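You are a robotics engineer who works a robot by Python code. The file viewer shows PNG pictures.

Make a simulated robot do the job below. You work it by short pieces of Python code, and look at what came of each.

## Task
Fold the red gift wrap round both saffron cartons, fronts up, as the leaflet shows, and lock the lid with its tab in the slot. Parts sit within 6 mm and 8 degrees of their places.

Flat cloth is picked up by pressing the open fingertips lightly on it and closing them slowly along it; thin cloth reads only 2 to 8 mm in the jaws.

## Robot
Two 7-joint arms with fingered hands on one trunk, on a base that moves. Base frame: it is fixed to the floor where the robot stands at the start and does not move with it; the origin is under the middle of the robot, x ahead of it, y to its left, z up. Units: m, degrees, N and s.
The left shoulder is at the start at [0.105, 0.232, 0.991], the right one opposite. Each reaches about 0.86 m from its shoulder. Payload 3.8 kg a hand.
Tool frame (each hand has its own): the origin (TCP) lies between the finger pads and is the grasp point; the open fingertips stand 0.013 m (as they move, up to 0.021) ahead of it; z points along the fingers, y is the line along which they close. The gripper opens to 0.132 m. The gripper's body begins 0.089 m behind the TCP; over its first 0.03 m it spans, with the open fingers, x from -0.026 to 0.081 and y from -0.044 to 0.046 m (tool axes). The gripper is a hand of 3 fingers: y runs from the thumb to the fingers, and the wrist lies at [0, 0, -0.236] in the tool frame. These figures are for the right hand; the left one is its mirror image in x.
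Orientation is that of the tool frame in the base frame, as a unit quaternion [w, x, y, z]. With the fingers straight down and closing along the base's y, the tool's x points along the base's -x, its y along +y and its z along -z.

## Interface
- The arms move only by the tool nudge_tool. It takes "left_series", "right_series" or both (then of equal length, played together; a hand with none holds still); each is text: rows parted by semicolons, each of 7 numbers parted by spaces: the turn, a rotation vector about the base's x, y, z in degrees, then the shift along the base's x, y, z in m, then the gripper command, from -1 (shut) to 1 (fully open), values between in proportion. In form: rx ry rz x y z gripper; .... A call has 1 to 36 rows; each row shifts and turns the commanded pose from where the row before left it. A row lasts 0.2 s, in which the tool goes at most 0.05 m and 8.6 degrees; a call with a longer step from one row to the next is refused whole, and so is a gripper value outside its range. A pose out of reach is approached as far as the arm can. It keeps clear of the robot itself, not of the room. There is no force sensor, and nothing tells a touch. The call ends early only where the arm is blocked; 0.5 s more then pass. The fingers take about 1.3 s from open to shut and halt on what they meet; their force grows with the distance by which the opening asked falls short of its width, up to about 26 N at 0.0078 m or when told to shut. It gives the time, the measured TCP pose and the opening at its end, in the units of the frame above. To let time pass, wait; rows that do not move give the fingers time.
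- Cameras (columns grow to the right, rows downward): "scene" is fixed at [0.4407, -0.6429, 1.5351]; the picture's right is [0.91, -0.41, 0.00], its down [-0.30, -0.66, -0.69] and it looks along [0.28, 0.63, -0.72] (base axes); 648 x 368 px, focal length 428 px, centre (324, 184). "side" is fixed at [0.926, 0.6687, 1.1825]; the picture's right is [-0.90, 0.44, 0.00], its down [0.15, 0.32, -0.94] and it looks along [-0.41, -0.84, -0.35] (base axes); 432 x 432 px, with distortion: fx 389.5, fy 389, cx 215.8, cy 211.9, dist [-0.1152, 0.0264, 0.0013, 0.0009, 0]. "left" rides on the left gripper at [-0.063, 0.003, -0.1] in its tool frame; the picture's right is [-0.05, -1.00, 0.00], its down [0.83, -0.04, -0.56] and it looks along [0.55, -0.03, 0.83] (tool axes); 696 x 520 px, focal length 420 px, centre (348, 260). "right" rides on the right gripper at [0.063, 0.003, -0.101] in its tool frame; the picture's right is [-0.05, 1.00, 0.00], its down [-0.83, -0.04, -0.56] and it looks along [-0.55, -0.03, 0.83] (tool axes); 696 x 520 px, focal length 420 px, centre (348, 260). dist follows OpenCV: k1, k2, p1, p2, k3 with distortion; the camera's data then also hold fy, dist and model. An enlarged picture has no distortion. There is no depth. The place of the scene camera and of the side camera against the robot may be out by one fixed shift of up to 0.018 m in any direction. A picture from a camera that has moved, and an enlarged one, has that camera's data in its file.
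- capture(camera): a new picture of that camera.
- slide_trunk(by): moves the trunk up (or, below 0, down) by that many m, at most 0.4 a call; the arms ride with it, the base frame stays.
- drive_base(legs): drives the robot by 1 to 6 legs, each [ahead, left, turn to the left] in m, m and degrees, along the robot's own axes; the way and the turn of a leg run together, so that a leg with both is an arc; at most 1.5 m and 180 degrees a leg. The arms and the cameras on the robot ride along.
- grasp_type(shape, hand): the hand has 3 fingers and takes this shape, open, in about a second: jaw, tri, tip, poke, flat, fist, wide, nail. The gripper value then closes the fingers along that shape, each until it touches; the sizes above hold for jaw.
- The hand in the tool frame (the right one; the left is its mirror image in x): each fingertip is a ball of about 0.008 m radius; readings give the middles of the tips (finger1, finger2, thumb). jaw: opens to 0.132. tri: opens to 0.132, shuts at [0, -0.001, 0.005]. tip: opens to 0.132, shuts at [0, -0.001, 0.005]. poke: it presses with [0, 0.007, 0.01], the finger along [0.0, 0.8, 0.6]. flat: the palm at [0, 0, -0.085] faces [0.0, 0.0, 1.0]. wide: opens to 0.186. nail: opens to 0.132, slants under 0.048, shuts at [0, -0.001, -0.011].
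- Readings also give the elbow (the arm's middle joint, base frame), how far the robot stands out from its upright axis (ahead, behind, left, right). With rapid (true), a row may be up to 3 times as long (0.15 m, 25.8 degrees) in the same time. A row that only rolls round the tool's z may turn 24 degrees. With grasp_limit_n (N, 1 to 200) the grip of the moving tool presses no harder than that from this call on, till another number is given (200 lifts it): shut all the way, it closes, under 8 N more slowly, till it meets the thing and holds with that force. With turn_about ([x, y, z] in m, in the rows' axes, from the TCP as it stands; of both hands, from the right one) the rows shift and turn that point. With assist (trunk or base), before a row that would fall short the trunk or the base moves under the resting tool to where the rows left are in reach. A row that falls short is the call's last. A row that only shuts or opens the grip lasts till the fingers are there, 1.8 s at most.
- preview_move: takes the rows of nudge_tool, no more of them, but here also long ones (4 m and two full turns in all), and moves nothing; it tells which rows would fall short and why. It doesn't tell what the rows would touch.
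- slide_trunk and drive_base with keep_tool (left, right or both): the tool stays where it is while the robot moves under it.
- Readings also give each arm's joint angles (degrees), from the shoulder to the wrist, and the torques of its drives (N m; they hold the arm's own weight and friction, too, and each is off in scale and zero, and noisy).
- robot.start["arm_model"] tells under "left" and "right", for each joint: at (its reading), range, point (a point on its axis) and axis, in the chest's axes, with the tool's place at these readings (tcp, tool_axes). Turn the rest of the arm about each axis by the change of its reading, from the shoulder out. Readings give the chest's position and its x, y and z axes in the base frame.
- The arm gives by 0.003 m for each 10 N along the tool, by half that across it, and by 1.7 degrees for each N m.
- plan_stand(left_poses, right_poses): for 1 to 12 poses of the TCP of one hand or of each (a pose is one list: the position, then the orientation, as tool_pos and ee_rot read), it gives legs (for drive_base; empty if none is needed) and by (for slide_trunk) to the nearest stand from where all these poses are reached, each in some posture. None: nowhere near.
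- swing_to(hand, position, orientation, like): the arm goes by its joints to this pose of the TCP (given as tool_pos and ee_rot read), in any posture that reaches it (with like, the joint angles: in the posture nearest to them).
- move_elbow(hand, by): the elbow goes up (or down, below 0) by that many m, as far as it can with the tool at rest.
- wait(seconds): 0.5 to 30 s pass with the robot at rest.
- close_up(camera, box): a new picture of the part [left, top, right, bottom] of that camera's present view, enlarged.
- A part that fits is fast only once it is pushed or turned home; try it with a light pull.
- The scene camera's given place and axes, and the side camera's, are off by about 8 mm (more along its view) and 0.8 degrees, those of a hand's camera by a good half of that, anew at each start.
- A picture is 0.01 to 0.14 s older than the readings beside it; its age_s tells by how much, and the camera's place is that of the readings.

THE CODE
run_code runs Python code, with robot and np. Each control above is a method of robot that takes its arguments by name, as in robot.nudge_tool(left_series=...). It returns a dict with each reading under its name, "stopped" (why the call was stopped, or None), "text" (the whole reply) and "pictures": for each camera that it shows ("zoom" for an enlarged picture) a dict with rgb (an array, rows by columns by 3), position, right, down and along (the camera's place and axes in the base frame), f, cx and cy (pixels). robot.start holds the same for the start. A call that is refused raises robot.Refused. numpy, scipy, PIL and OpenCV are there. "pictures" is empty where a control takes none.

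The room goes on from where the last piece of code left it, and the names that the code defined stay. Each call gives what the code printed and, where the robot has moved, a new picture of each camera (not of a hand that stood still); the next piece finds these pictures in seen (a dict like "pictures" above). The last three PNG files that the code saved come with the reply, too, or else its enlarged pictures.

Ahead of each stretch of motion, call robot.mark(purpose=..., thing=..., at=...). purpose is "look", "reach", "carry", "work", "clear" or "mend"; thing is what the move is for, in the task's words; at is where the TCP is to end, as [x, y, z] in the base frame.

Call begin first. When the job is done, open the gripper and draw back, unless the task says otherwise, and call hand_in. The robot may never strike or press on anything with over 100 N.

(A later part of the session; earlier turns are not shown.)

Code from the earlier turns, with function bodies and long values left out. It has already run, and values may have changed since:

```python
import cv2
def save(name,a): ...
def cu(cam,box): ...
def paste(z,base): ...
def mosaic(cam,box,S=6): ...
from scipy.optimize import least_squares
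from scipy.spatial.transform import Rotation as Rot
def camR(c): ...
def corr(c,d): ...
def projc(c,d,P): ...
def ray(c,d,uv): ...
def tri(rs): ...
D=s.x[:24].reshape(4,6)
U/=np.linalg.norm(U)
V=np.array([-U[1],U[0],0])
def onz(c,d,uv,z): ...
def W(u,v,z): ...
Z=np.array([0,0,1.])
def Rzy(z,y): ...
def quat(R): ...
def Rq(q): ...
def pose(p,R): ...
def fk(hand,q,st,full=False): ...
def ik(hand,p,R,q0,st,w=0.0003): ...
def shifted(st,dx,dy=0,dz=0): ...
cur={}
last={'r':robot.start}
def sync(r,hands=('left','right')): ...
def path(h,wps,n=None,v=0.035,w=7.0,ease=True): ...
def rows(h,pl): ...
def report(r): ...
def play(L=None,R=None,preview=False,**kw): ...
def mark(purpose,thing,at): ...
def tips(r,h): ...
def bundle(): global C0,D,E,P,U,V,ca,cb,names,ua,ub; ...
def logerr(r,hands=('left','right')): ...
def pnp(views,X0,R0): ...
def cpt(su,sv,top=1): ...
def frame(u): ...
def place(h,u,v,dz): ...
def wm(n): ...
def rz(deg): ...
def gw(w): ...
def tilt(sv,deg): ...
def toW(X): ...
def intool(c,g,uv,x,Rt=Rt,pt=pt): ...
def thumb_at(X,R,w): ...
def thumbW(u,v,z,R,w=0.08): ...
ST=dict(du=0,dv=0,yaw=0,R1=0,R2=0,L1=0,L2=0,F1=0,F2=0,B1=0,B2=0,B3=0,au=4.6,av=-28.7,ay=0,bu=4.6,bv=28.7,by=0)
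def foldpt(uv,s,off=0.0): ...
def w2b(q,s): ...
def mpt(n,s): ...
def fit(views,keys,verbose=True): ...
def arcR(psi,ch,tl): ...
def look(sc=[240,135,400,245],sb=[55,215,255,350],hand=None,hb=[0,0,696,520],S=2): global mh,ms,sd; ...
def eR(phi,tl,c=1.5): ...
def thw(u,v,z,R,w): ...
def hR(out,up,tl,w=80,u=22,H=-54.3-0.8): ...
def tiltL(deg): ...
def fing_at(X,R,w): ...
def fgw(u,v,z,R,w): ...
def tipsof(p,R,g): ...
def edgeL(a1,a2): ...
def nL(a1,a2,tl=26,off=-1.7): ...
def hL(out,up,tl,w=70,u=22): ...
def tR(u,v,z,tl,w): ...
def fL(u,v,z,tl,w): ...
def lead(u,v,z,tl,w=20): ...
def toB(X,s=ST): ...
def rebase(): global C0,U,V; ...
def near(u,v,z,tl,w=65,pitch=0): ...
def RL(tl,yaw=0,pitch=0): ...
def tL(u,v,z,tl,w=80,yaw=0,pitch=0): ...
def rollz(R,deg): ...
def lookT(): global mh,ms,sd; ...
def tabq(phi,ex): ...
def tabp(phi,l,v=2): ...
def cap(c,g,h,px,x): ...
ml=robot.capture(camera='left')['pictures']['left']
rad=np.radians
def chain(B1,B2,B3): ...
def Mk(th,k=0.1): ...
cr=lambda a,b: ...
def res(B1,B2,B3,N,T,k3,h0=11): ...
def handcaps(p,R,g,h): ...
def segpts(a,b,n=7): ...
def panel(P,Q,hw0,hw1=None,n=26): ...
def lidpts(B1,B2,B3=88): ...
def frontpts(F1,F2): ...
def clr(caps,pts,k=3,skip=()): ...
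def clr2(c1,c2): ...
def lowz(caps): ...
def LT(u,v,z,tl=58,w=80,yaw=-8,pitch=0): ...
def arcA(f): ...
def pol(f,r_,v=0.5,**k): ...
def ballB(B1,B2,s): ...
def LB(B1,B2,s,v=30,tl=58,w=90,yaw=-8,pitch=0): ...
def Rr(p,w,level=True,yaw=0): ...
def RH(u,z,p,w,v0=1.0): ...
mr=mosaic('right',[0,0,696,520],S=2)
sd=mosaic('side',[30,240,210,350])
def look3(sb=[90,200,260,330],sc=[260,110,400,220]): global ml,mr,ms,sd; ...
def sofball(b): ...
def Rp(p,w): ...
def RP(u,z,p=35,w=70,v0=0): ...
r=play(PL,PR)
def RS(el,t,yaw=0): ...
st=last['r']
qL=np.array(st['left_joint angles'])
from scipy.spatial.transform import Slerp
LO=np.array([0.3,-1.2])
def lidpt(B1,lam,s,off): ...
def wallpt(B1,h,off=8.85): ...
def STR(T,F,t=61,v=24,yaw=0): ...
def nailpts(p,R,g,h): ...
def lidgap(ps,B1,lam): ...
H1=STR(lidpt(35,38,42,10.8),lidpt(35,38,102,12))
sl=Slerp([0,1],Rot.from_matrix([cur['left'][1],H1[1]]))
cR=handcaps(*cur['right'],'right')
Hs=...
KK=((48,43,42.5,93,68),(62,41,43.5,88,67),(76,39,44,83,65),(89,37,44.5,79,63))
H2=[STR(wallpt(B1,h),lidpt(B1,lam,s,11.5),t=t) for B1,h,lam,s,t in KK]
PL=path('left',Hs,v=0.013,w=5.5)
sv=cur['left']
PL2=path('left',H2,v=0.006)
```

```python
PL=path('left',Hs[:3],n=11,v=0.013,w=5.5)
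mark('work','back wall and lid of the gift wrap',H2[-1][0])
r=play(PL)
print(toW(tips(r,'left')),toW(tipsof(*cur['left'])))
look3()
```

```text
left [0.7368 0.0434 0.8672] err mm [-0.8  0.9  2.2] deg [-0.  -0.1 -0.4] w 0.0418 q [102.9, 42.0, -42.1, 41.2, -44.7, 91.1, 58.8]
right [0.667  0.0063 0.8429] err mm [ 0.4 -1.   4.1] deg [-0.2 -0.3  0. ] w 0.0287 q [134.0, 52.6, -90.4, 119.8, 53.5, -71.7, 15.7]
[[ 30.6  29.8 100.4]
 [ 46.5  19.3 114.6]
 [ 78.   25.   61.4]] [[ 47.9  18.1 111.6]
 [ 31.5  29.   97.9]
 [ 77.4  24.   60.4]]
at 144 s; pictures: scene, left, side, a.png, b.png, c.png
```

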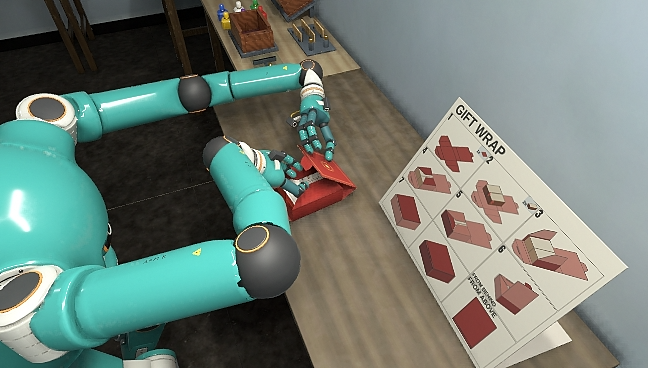

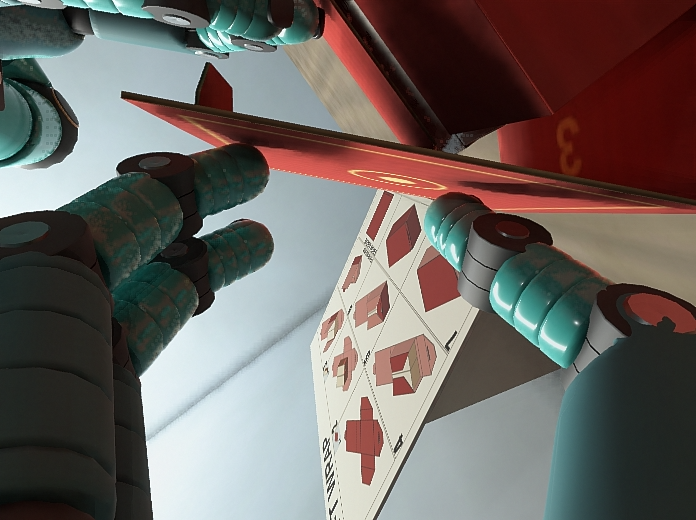

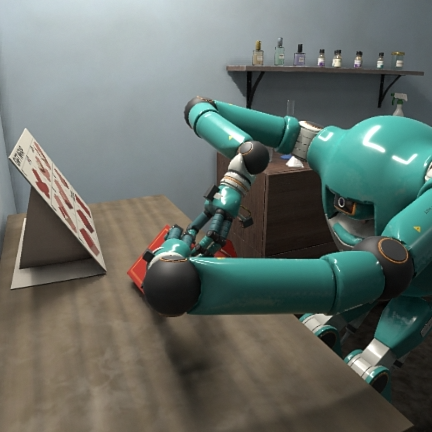

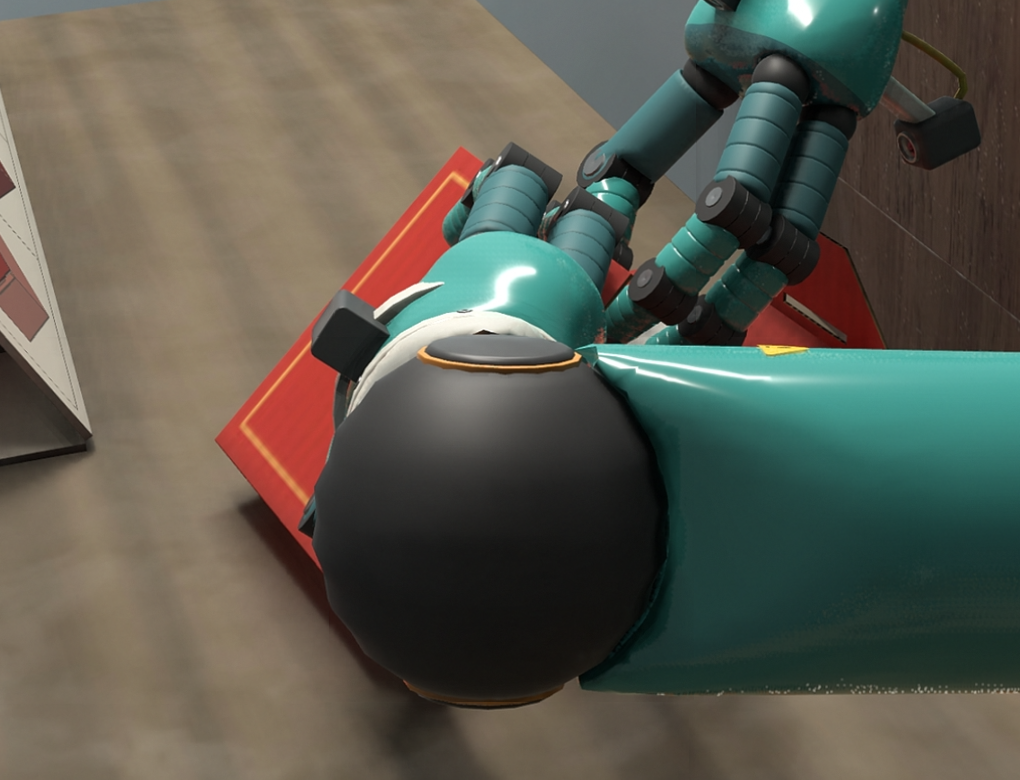

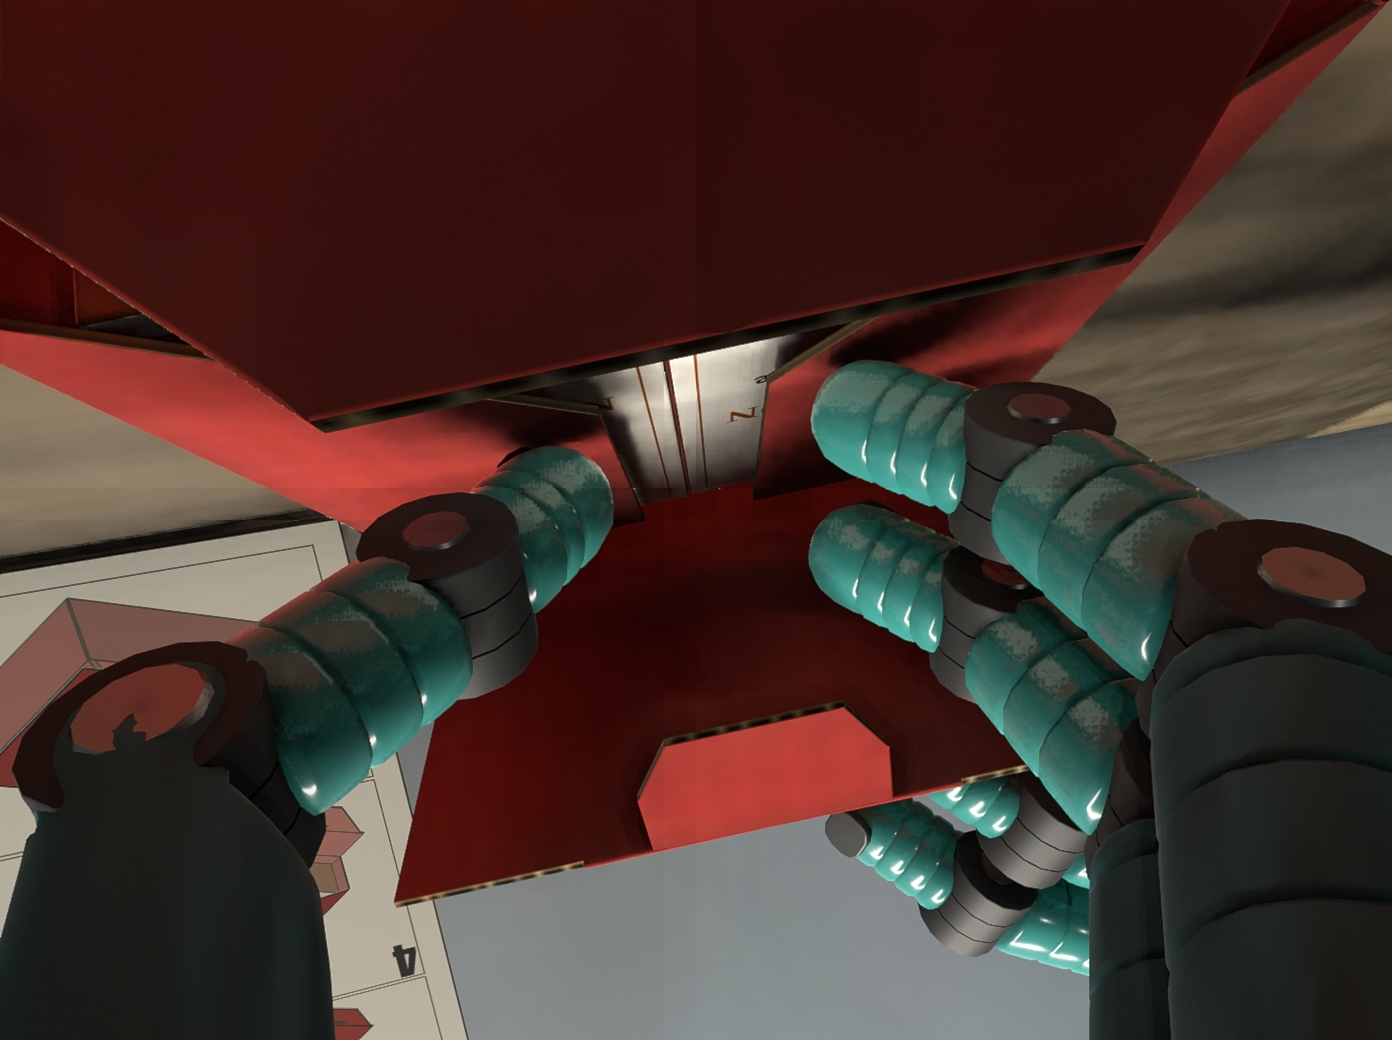

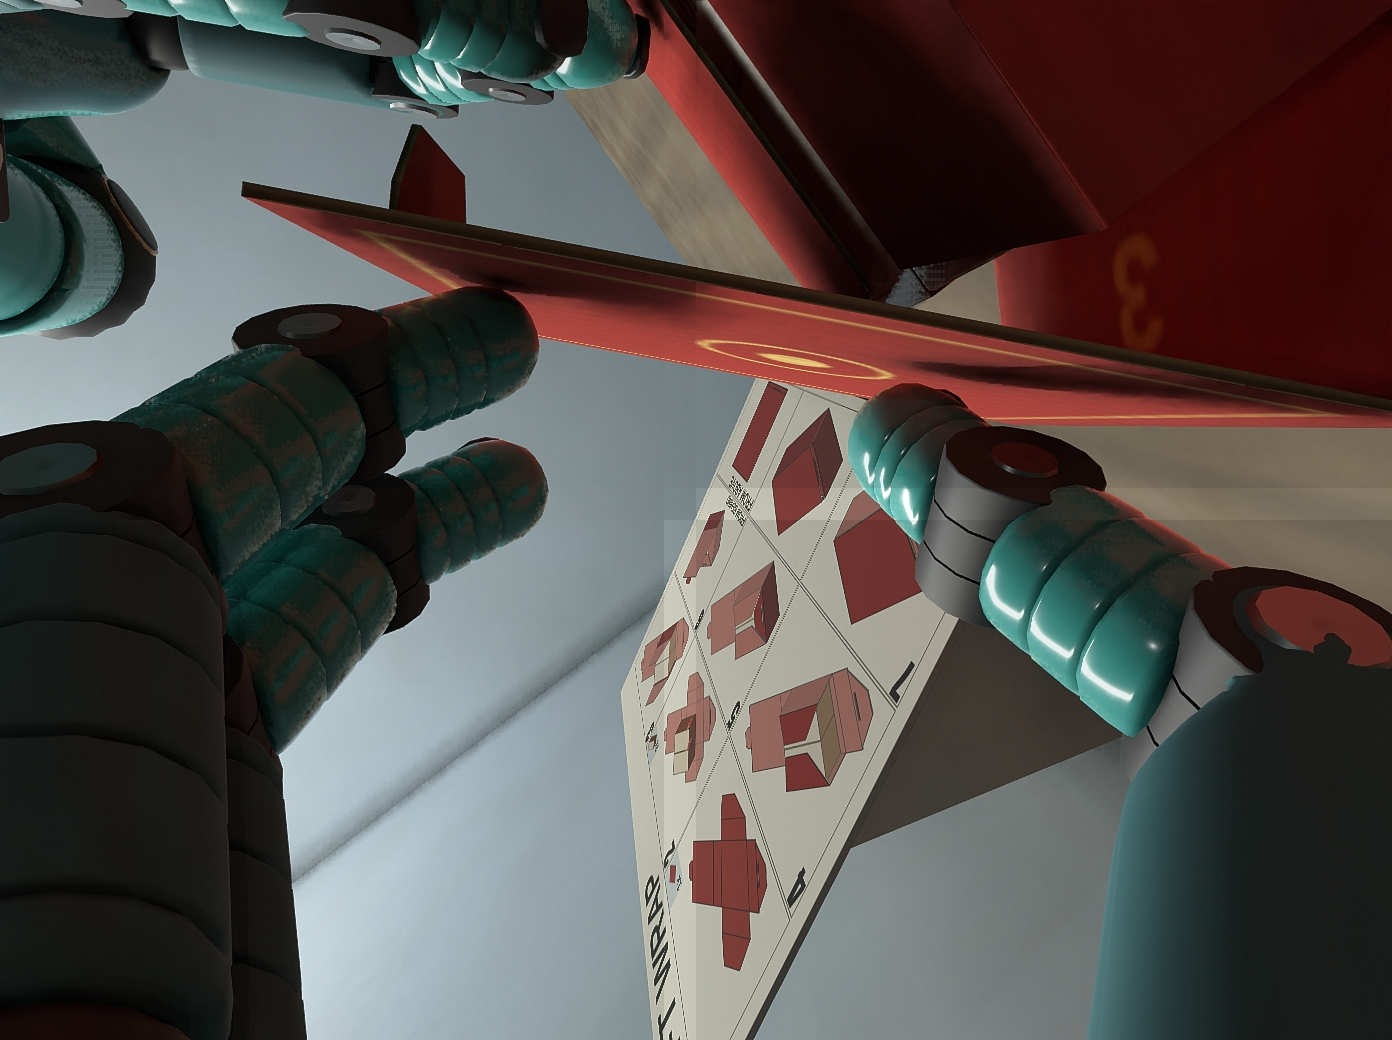

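```python
ST.update(B1=28,B2=110)
fit([(ml,3,dict(lidLo=(242,196),lidL=(244,181),tLo=(412,125),LwBo=(1105,229))),
     (mr,2,dict(tRo=(664,746),tLo=(845,708),lidRo=(396,908))),
     (sd,1,dict(BwRo=(216,440),lidRo=(461,147)))],['B1','B2','B3'])
print(chain(ST['B1'],ST['B2'],89)[:3],[sofball(b) for b in toW(tips(r,'left'))])
```

```text
{'B1': 27.3, 'B2': 110.6, 'B3': 89.8} rms 2.43
{'LwBo': [-12, -17]}
{'lidRo': [4, 3]}
{}
(array([66.1 ,  0.55]), array([106.6231,  21.4603]), array([ 12.5359, 106.4653])) [(109.1, 7.8), (106.8, 29.0), (47.8, 10.6)]
at 144 s; pictures: none, as the robot has not moved
```

```python
LO=np.array([0.3,-1.6])
F0=np.array([31.,99.5])
Hs=[STR(np.array([110,35.]),F0,t=67),STR(np.array([119.5,23.]),F0,t=70),STR(np.array([116,16.]),F0,t=70)]
KK=((36,44,41,107,70),(48,42.5,41.5,101,69),(62,41,42.5,94,67),(75,39,43.5,86,65),(84,37.5,44,80,63))
H2=[STR(wallpt(B1,h),lidpt(B1,lam,s,8.8),t=t) for B1,h,lam,s,t in KK]
PL=path('left',Hs+H2,v=0.0075,w=4)
print(len(PL),[round((p[2]+1)*66) for p in PL])
print(min(lowz(handcaps(*p,'left'))[0] for p in PL),[clr(cR,lidpts(k[0],180-k[2]-k[0]),1) for k in KK])
print(robot.preview_move(left_series=rows('left',PL))['text'])
```

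```text
11 [46, 58, 73, 87, 99, 101, 97, 91, 85, 77, 75]
(6.3, 't0') [[(8.3, 'ffk1')], [(12.1, 'ffk1')], [(17.2, 'ffm')], [(15.1, 'ffp')], [(11.0, 'ffp')]]
every row is in reach
left fingertips at the last pose, as now bent (base frame): [[0.704, 0.04, 0.874], [0.724, 0.032, 0.885], [0.748, 0.041, 0.83]]
at 144 s; pictures: scene, side
```

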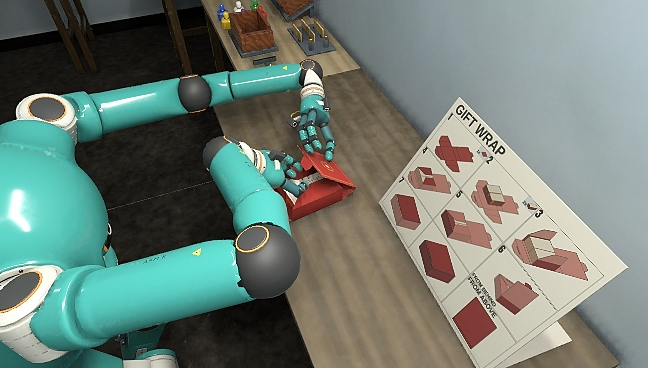

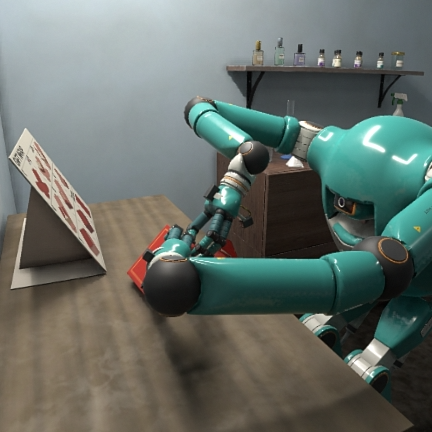

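```python
PL=path('left',Hs,n=8,v=0.0075,w=4)
r=play(PL)
print(toW(tips(r,'left')),toW(tipsof(*cur['left'])))
ml=mosaic('left',[0,0,696,520],S=2); ms=mosaic('scene',[280,130,380,230]); sd=mosaic('side',[100,220,200,330]); save('a.png',ms['rgb']); save('b.png',sd['rgb']); save('c.png',ml['rgb'])
```

```text
left [0.7554 0.0462 0.8435] err mm [-1.2  1.6  1.8] deg [-0.1 -0.2 -0.1] w 0.0978 q [98.9, 40.8, -39.8, 39.4, -43.3, 86.3, 54.6]
right [0.667  0.0062 0.8428] err mm [ 0.4 -1.1  4. ] deg [-0.1 -0.3 -0.1] w 0.0288 q [134.0, 52.7, -90.4, 119.9, 53.5, -71.7, 15.7]
[[ 30.4  30.   98.7]
 [ 47.   21.4 113.8]
 [115.5  26.1  15.4]] [[ 48.7  19.4 111.9]
 [ 31.5  27.6  97.4]
 [116.1  24.   14.6]]
at 146 s; pictures: scene, left, side, a.png, b.png, c.png
```

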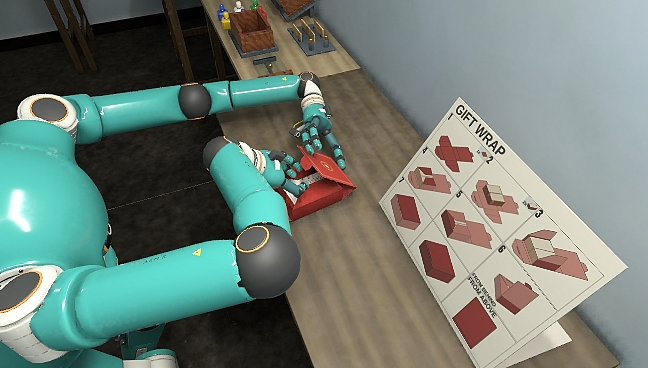

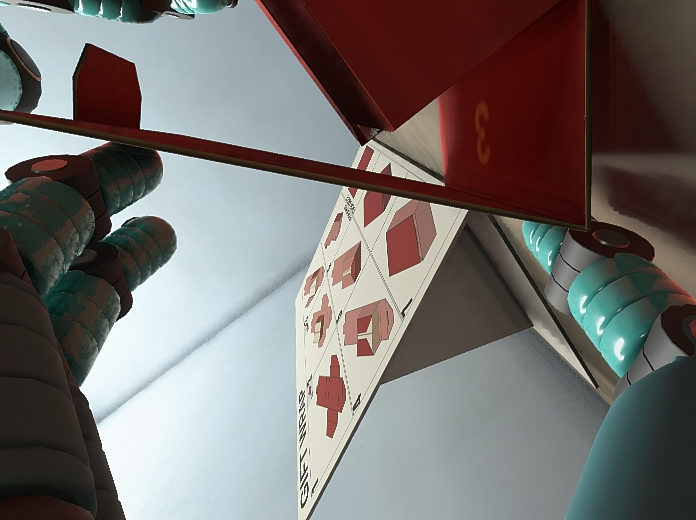

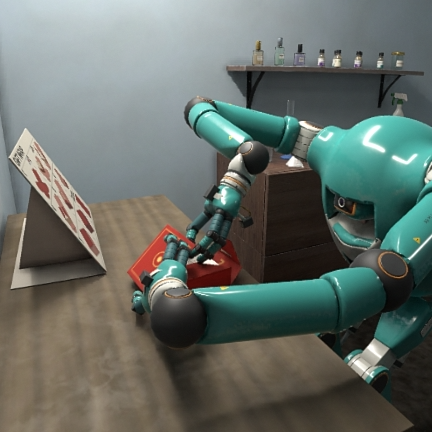

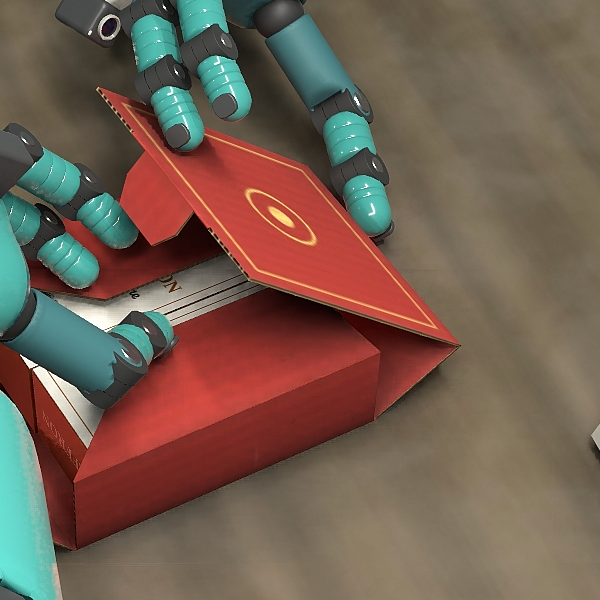

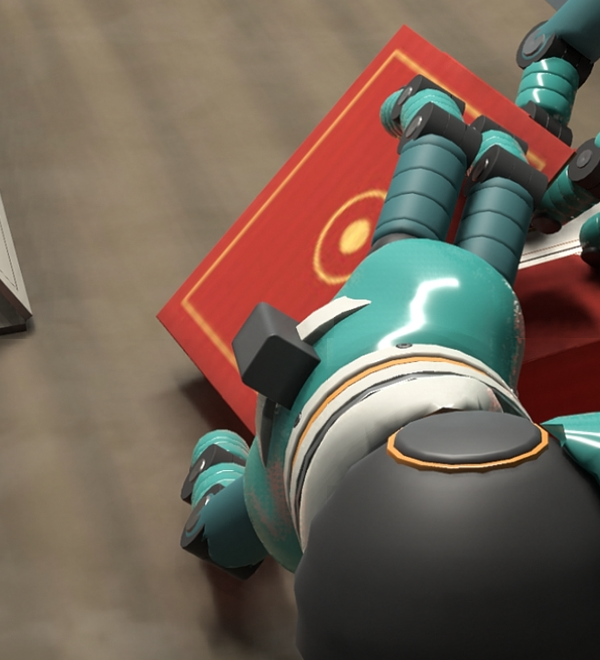

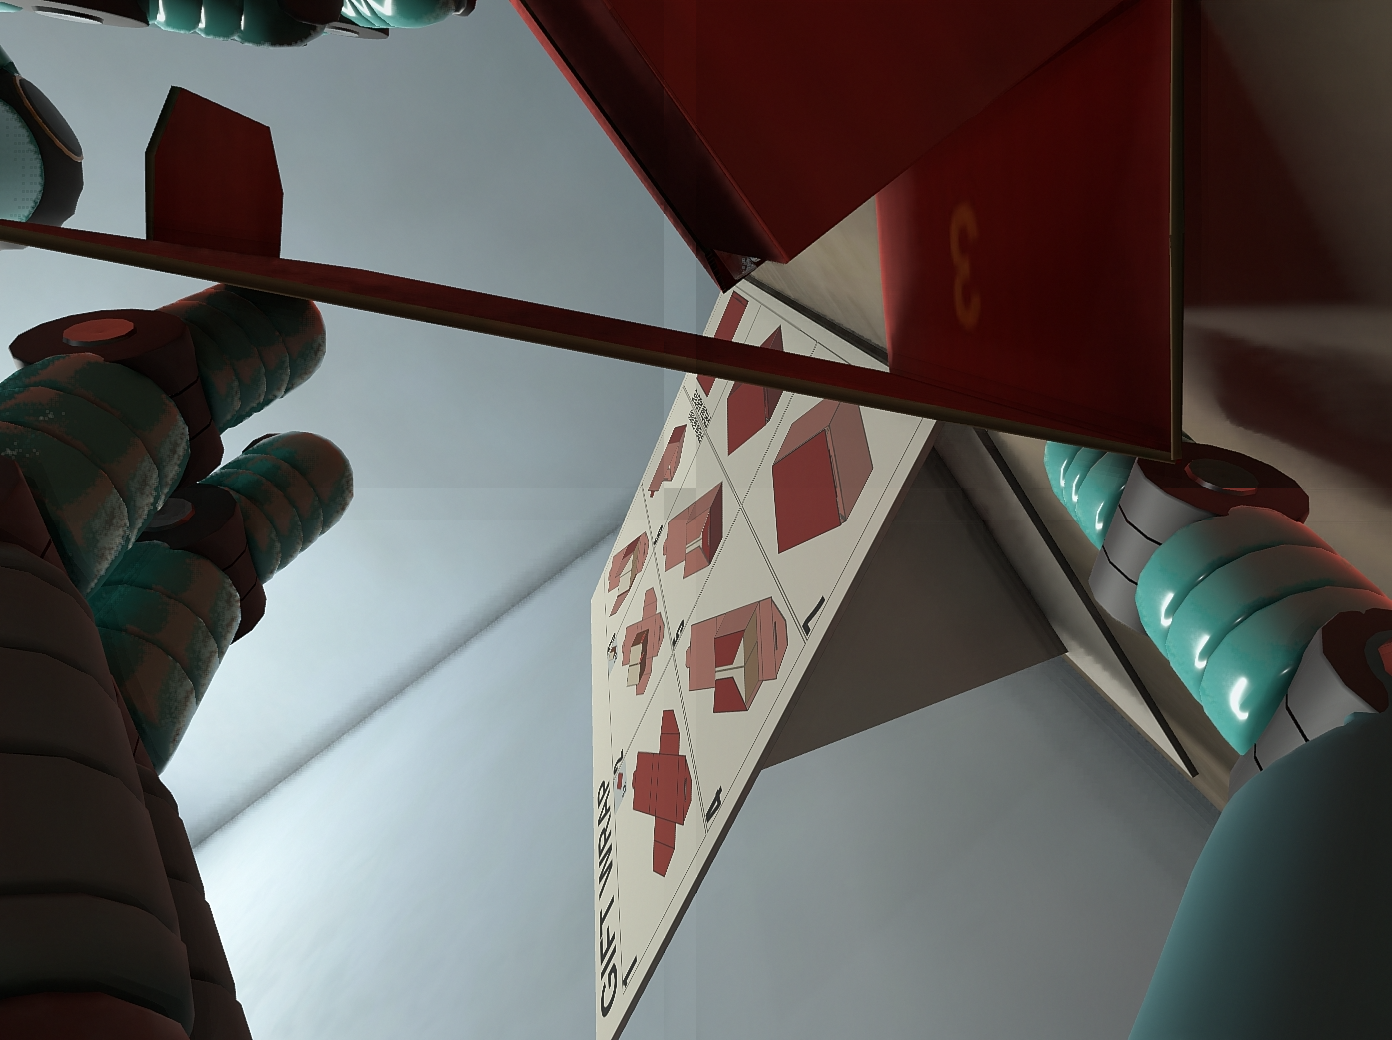

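```python
fit([(ml,3,dict(BwL=(1171,447),BwR=(890,371),tL=(182,88),tR=(270,127))),(ms,0,dict(BwRo=(460,345),BwLo=(305,165),lidLo=(98,87),lidRo=(253,277),BR=(375,420),FR=(75,549)))],['du','dv','yaw','B1','B2','B3'])
PL=path('left',H2,n=12,v=0.0075,w=4)
r=play(PL)
print(toW(tips(r,'left')),toW(tipsof(*cur['left'])))
ml=mosaic('left',[0,0,696,520],S=2); ms=mosaic('scene',[280,130,380,230]); mr=mosaic('right',[0,0,696,520],S=2); save('a.png',ms['rgb']); save('b.png',mr['rgb']); save('c.png',ml['rgb'])
```

```text
{'du': -1.8, 'dv': 0.6, 'yaw': 0.7, 'B1': 25.9, 'B2': 112.1, 'B3': 87.0} rms 1.84
{'BwL': [-2, 5], 'BwR': [2, 6]}
{'BwLo': [-1, 3], 'BR': [-5, -3]}
left [0.7324 0.0425 0.8565] err mm [-0.7  0.5  0.8] deg [ 0.  -0.3 -0.3] w 0.0724 q [102.4, 40.2, -42.4, 37.6, -42.7, 93.4, 61.7]
right [0.667  0.0063 0.8428] err mm [ 0.4 -1.   4. ] deg [-0.1 -0.3 -0.1] w 0.0288 q [134.0, 52.7, -90.4, 119.8, 53.5, -71.7, 15.7]
[[ 19.7  29.8 104.3]
 [ 37.6  19.5 116.6]
 [ 77.9  24.8  36.9]] [[ 37.7  18.1 117.4]
 [ 19.8  29.  105.7]
 [ 79.   24.   35.6]]
at 149 s; pictures: scene, left, side, a.png, b.png, c.png
```

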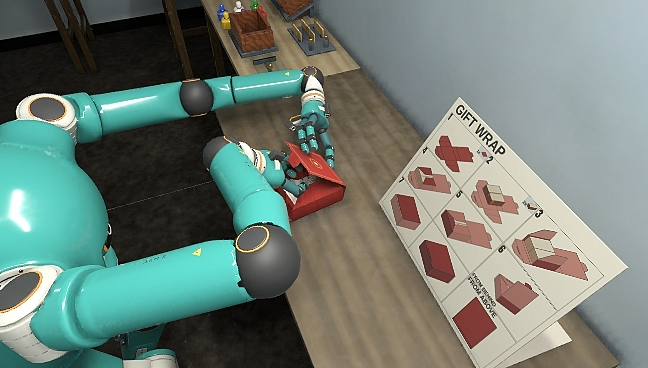

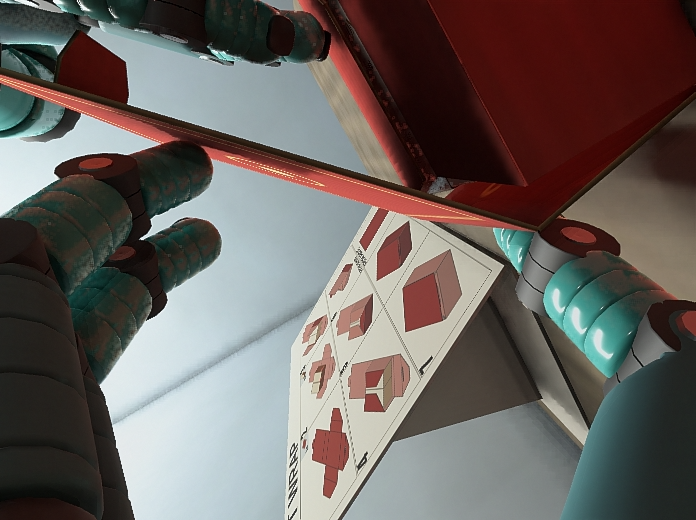

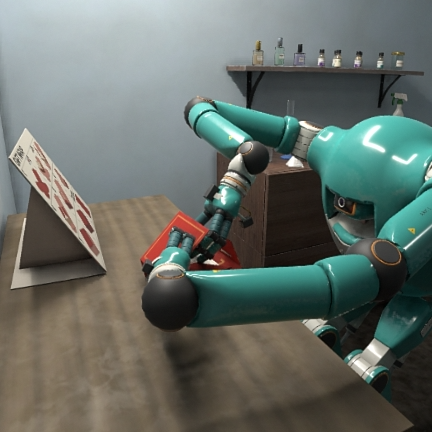

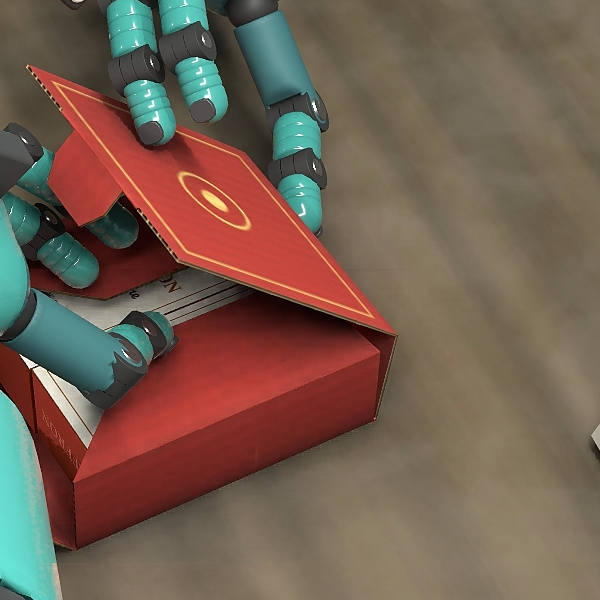

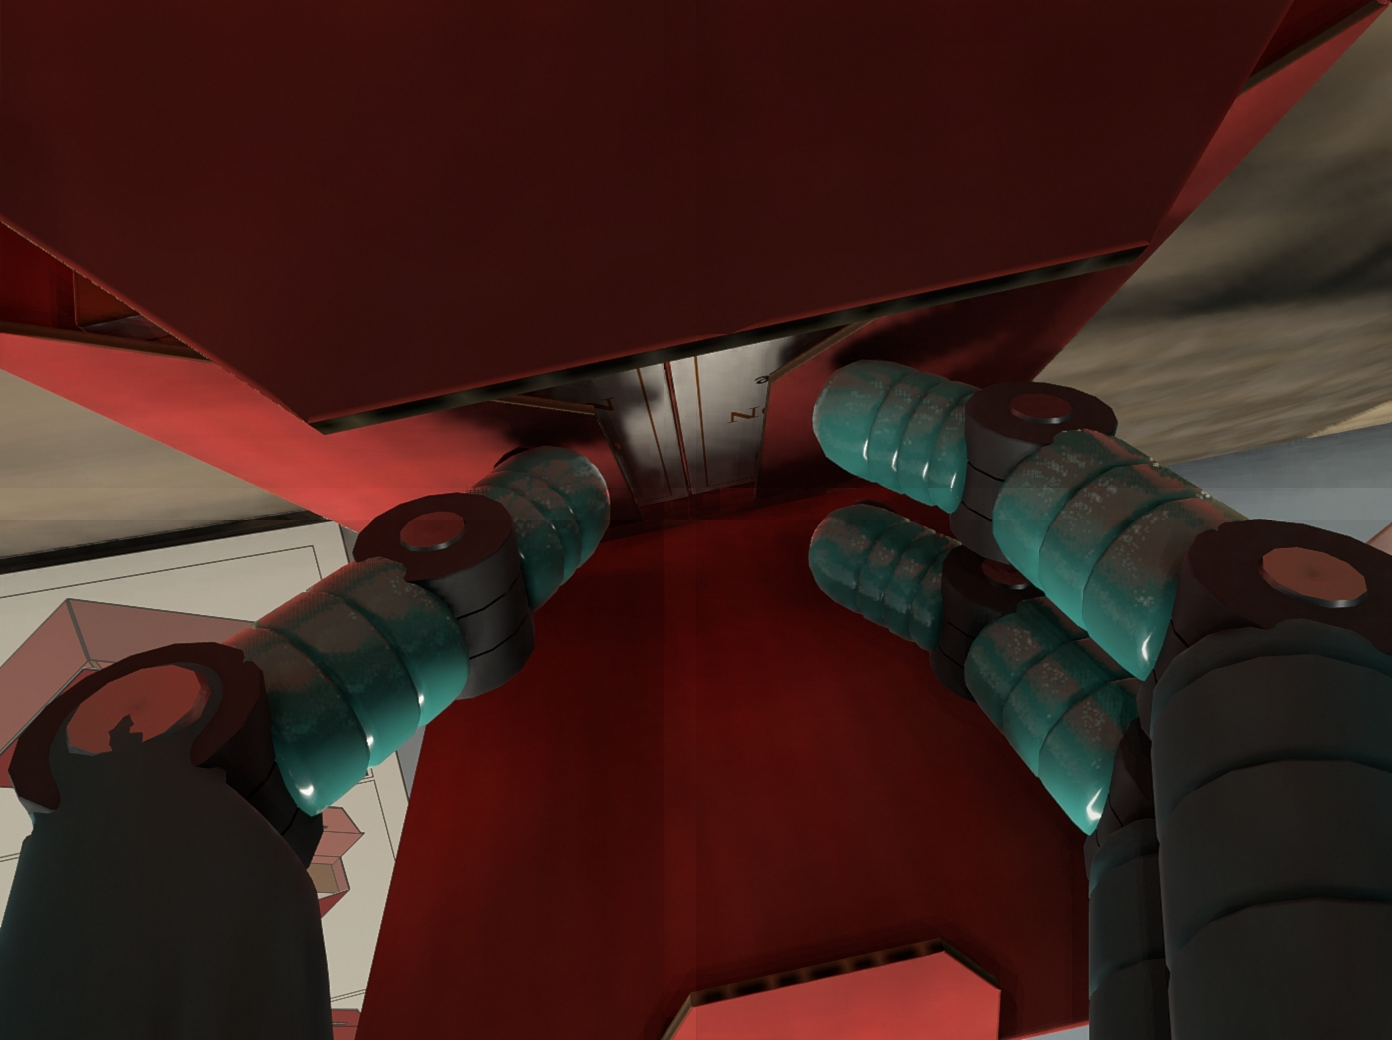

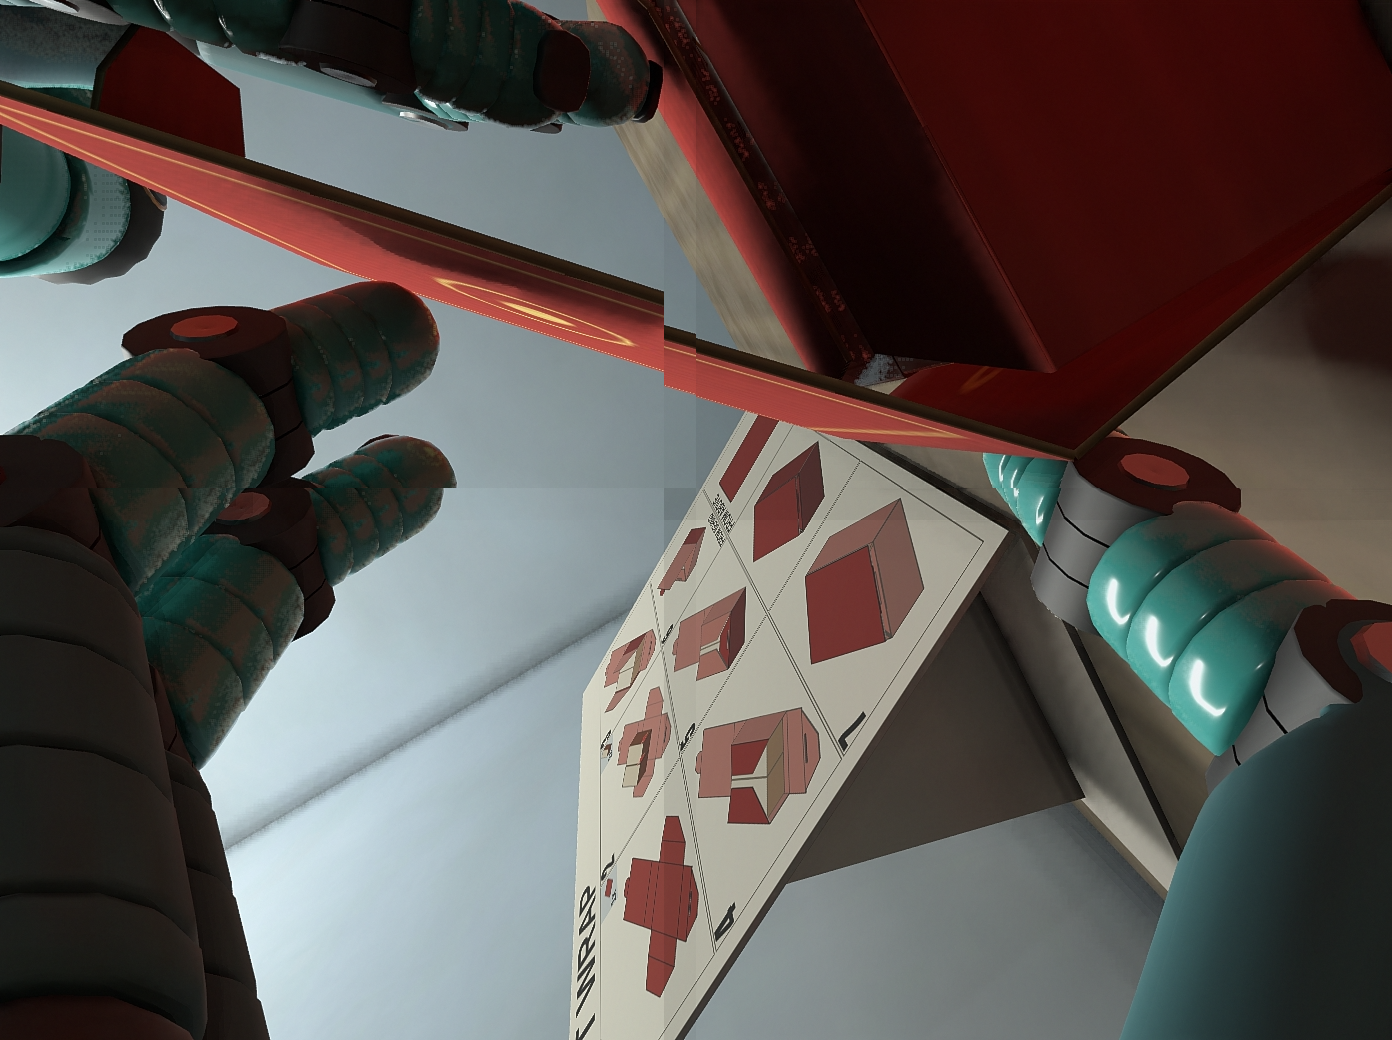

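```python
r=robot.capture(camera='left'); print(r.get('left_gripper_width'),toW(tips(r,'left')) if 'left_tool_pos' in r else r.keys())
ml=mosaic('left',[0,0,696,520],S=2); ms=mosaic('scene',[275,130,365,230]); save('a.png',cv2.resize(ms['rgb'],None,fx=2,fy=2,interpolation=cv2.INTER_CUBIC)); save('c.png',ml['rgb'])
```

```text
None dict_keys(['stopped', 'text', 'taken', 'pictures'])
at 149 s; pictures: a.png, c.png
```

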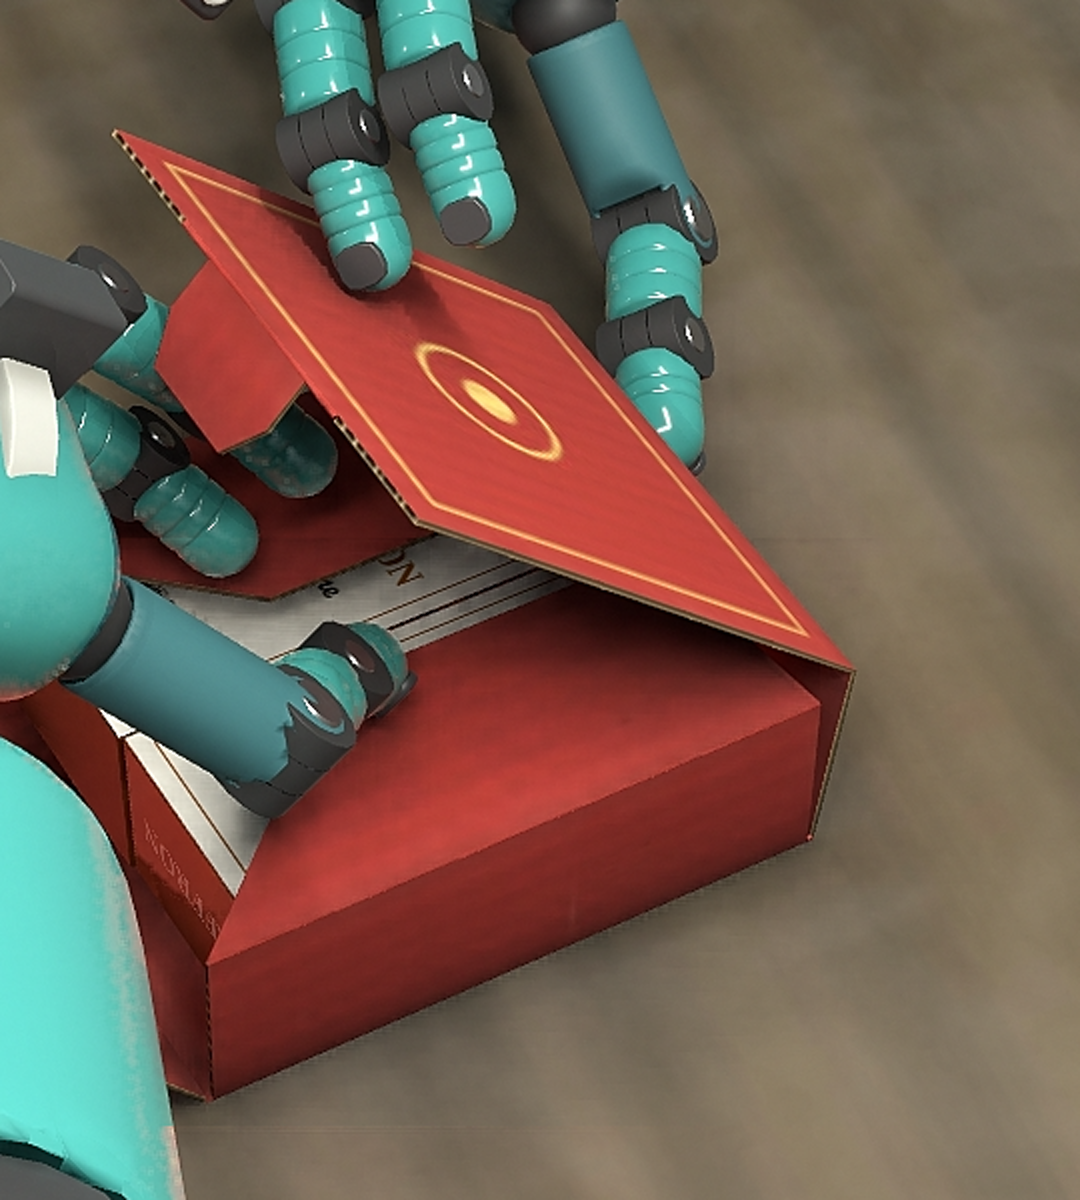

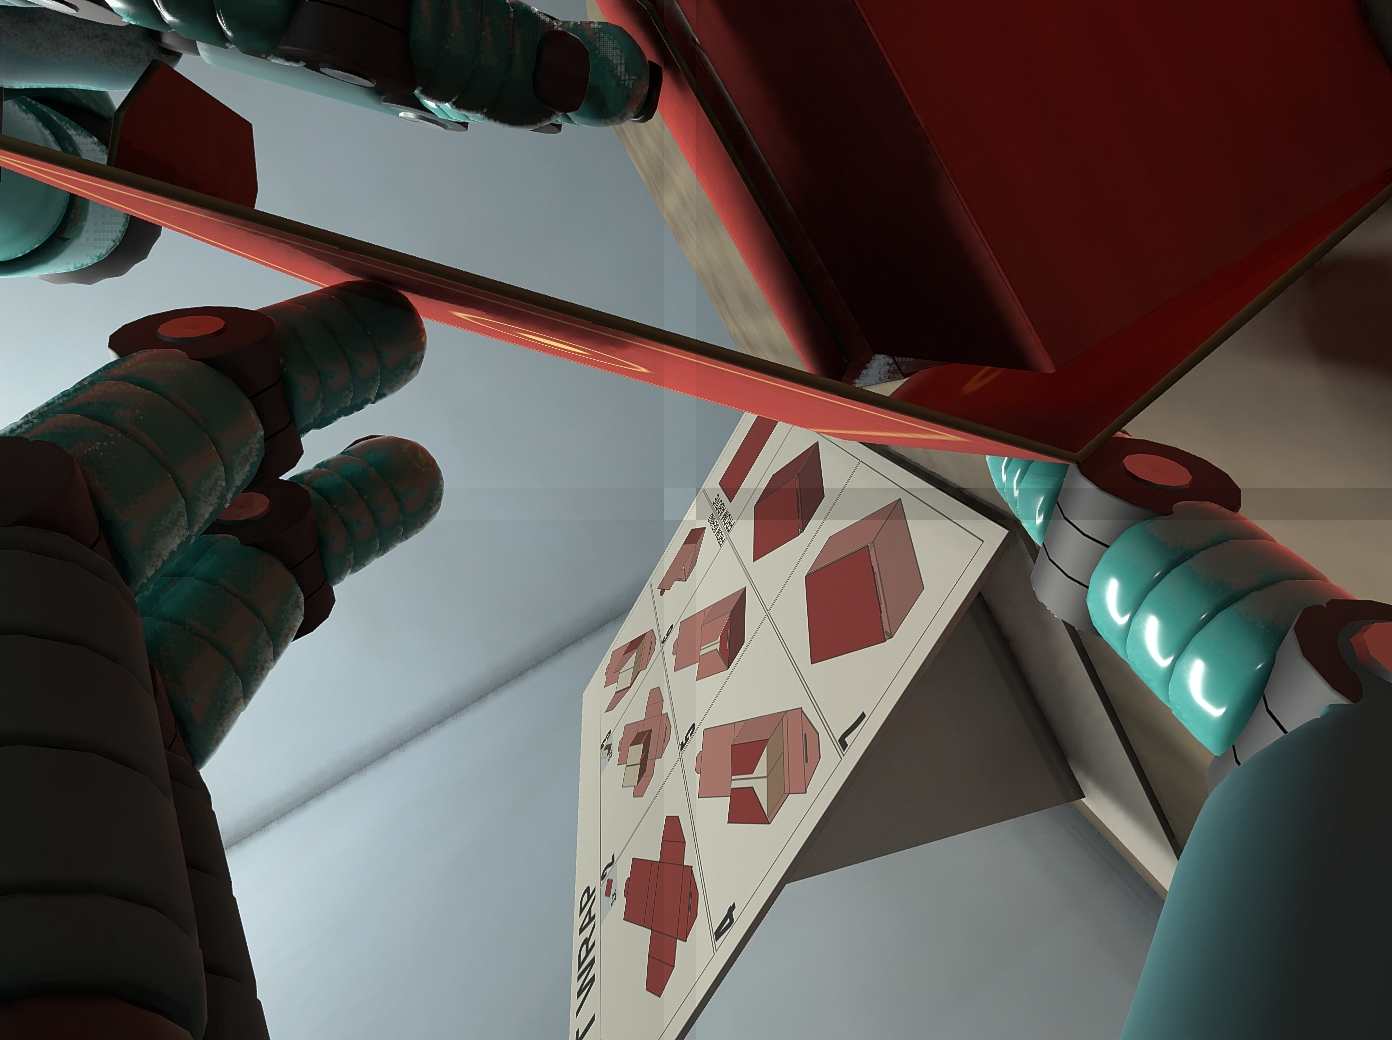

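```python
r=last['r']
h2=lambda d:{k:((v[0]+.5)/2-.5,(v[1]+.5)/2-.5) for k,v in d.items()}
ST.update(B1=84,B2=52)
fit([(ms,0,h2(dict(lidLo=(112,130),lidRo=(416,521),BwRo=(855,670),BwLo=(549,303),BR=(811,838),FR=(212,1098),RwFo=(210,962),RwBo=(820,705),tRo=(223,451),tLo=(157,369),LtFo=(271,597))))],['du','dv','yaw','B1','B2','B3','R1'])
print(ST['B1']+ST['B2'],[sofball(b) for b in toW(tips(r,'left'))])
S_sc=dict(ST)
fit([(ml,3,dict(BwLo=(1079,460),tL=(165,63),tR=(252,124),t1R=(257,189),LwBo=(1055,372))),(mr,2,dict(tRo=(691,1005),tLo=(944,951),t1Lo=(999,991)))],['du','B1','B2','B3','L1'])
print(ST['B1']+ST['B2'],[sofball(b) for b in toW(tips(r,'left'))])
```

```text
{'du': -0.1, 'dv': -0.3, 'yaw': -0.0, 'B1': 79.7, 'B2': 57.6, 'B3': 92.5, 'R1': 87.8} rms 1.25
{'LtFo': [2, 4]}
137.36048675812268 [(79.9, 6.4), (75.1, 27.6), (-8.5, -3.7)]
{'du': -0.0, 'B1': 77.8, 'B2': 60.4, 'B3': 88.6, 'L1': 84.2} rms 3.92
{'BwLo': [-25, 21], 'tL': [-4, -1]}
{'tRo': [-7, 0], 'tLo': [-7, -2], 't1Lo': [-5, 1]}
138.13836158092914 [(81.2, 6.7), (76.1, 27.8), (-7.1, -4.7)]
at 149 s; pictures: none, as the robot has not moved
```

```python
ST.update(S_sc); ST['B3']=89.5; ST['L1']=88
def camoff(c,g,o,keys=()):
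    def f(x):
        s=dict(ST); s.update(zip(keys,x[3:])); d=(x[0]*U+x[1]*V+x[2]*Z)/1000
        return np.r_[(projc(c,D[g],np.array([mpt(n,s)-d for n in o]))-np.array(list(o.values()))).ravel(),0.5*x[:3],0.5*(x[3:]-x0[3:])]
    x0=np.r_[0,0,0,[ST[k] for k in keys]]; s=least_squares(f,x0); print('hand is at reading +',np.round(s.x[:3],1),dict(zip(keys,np.round(s.x[3:],1))),np.round(s.fun[:2*len(o)])); return s.x
camoff(ml,3,dict(BwLo=(1079,460),tL=(165,63),tR=(252,124),t1R=(257,189),LwBo=(1055,372)),('B1','B2','L1'))
def Ttip(B1,lam,w,h=36.5,off=8.85,t=62,v=24):
    T=wallpt(B1,h); L=np.hypot(w+17.3,12*np.sin(rad(t)))
    from scipy.optimize import brentq
    s=brentq(lambda s:np.linalg.norm(lidpt(B1,lam,s,off)-T)-L,20,126); return STR(T,lidpt(B1,lam,s,off),t=t,v=v)
print('w now',(cur['left'][2]+1)*66,(cur['right'][2]+1)*66)
def RX(u,z,a,w,p): 
    R=Slerp([0,1],Rot.from_matrix([Rr(p,30),Rp(p,70)]))(a).as_matrix(); return thw(u,-(w/2+8.7),z,R,w)
EX=[RX(-24,61,0,30,44),RX(-48,73,0.1,46,43),RX(-80,78,0.3,70,41),RX(-108,68,0.7,72,38),RX(-114,48,1,72,35),RX(-109,33,1,72,35)]
PR=path('right',EX,v=0.014,w=4); print(len(PR))
for i,ps in enumerate(PR):
    c=handcaps(*ps,'right'); print(i,toW(tipsof(*ps))[2],round((ps[2]+1)*66),'front',clr(c,frontpts(49,41),1),'lid',[clr(c,lidpts(88,180-88-l),1)[0][0] for l in (42,36,30)],lowz(c)[0])
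print(robot.preview_move(right_series=rows('right',PR))['text'])
```

```text
hand is at reading + [-1.4 -1.1  3.2] {'B1': np.float64(80.7), 'B2': np.float64(56.3), 'L1': np.float64(95.7)} [-1.  1. -1. -1.  1.  0.  1.  2.  1. -1.]
w now 74.55431858438428 30.000000000000004
14
0 [-13.2 -22.6  52.6] 30 front [(29.5, 'cam')] lid [9.8, -1.9, -11.9] (44.3, 't0')
1 [-20.2 -23.2  58.4] 30 front [(34.3, 'fnp')] lid [11.2, -1.7, -8.8] (50.1, 't0')
2 [-30.6 -25.8  65.2] 35 front [(32.5, 'fnk1')] lid [11.1, 4.9, -7.3] (56.9, 't0')
3 [-41.8 -29.5  71.1] 42 front [(26.2, 'fnk1')] lid [9.9, 6.0, -4.5] (62.8, 't0')
4 [-53.5 -33.5  74.2] 50 front [(22.0, 'fnk1')] lid [17.5, 10.9, 5.4] (65.9, 't0')
5 [-65.9 -38.1  76.5] 59 front [(17.2, 'fn0')] lid [26.1, 17.1, 13.4] (68.2, 't0')
6 [-78.1 -42.6  77.9] 68 front [(14.2, 'fn0')] lid [36.4, 27.8, 23.6] (69.6, 't0')
7 [-90.2 -43.8  77.4] 71 front [(13.6, 'fn0')] lid [48.5, 39.3, 33.4] (66.7, 'fn0')
8 [-101.9  -44.1   72.8] 71 front [(12.0, 't0')] lid [62.6, 52.6, 45.0] (58.8, 'fn0')
9 [-109.1  -44.4   66.5] 72 front [(12.3, 't0')] lid [74.6, 63.7, 54.8] (49.3, 'fn0')
10 [-113.2  -44.4   56. ] 72 front [(11.5, 't0')] lid [86.6, 75.0, 64.7] (35.9, 'fn0')
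11 [-113.7  -44.4   44.4] 72 front [(10.4, 't0')] lid [92.8, 81.9, 72.5] (22.3, 'fn0')
12 [-110.6  -44.4   35.8] 72 front [(7.3, 't0')] lid [94.8, 83.4, 73.4] (13.7, 'fn0')
13 [-109.   -44.4   33. ] 72 front [(5.7, 't0')] lid [95.3, 83.7, 73.3] (10.9, 'fn0')
every row is in reach
right fingertips at the last pose, as now bent (base frame): [[0.553, 0.014, 0.805], [0.573, 0.02, 0.818], [0.571, -0.027, 0.817]]
at 149 s; pictures: scene, side
```

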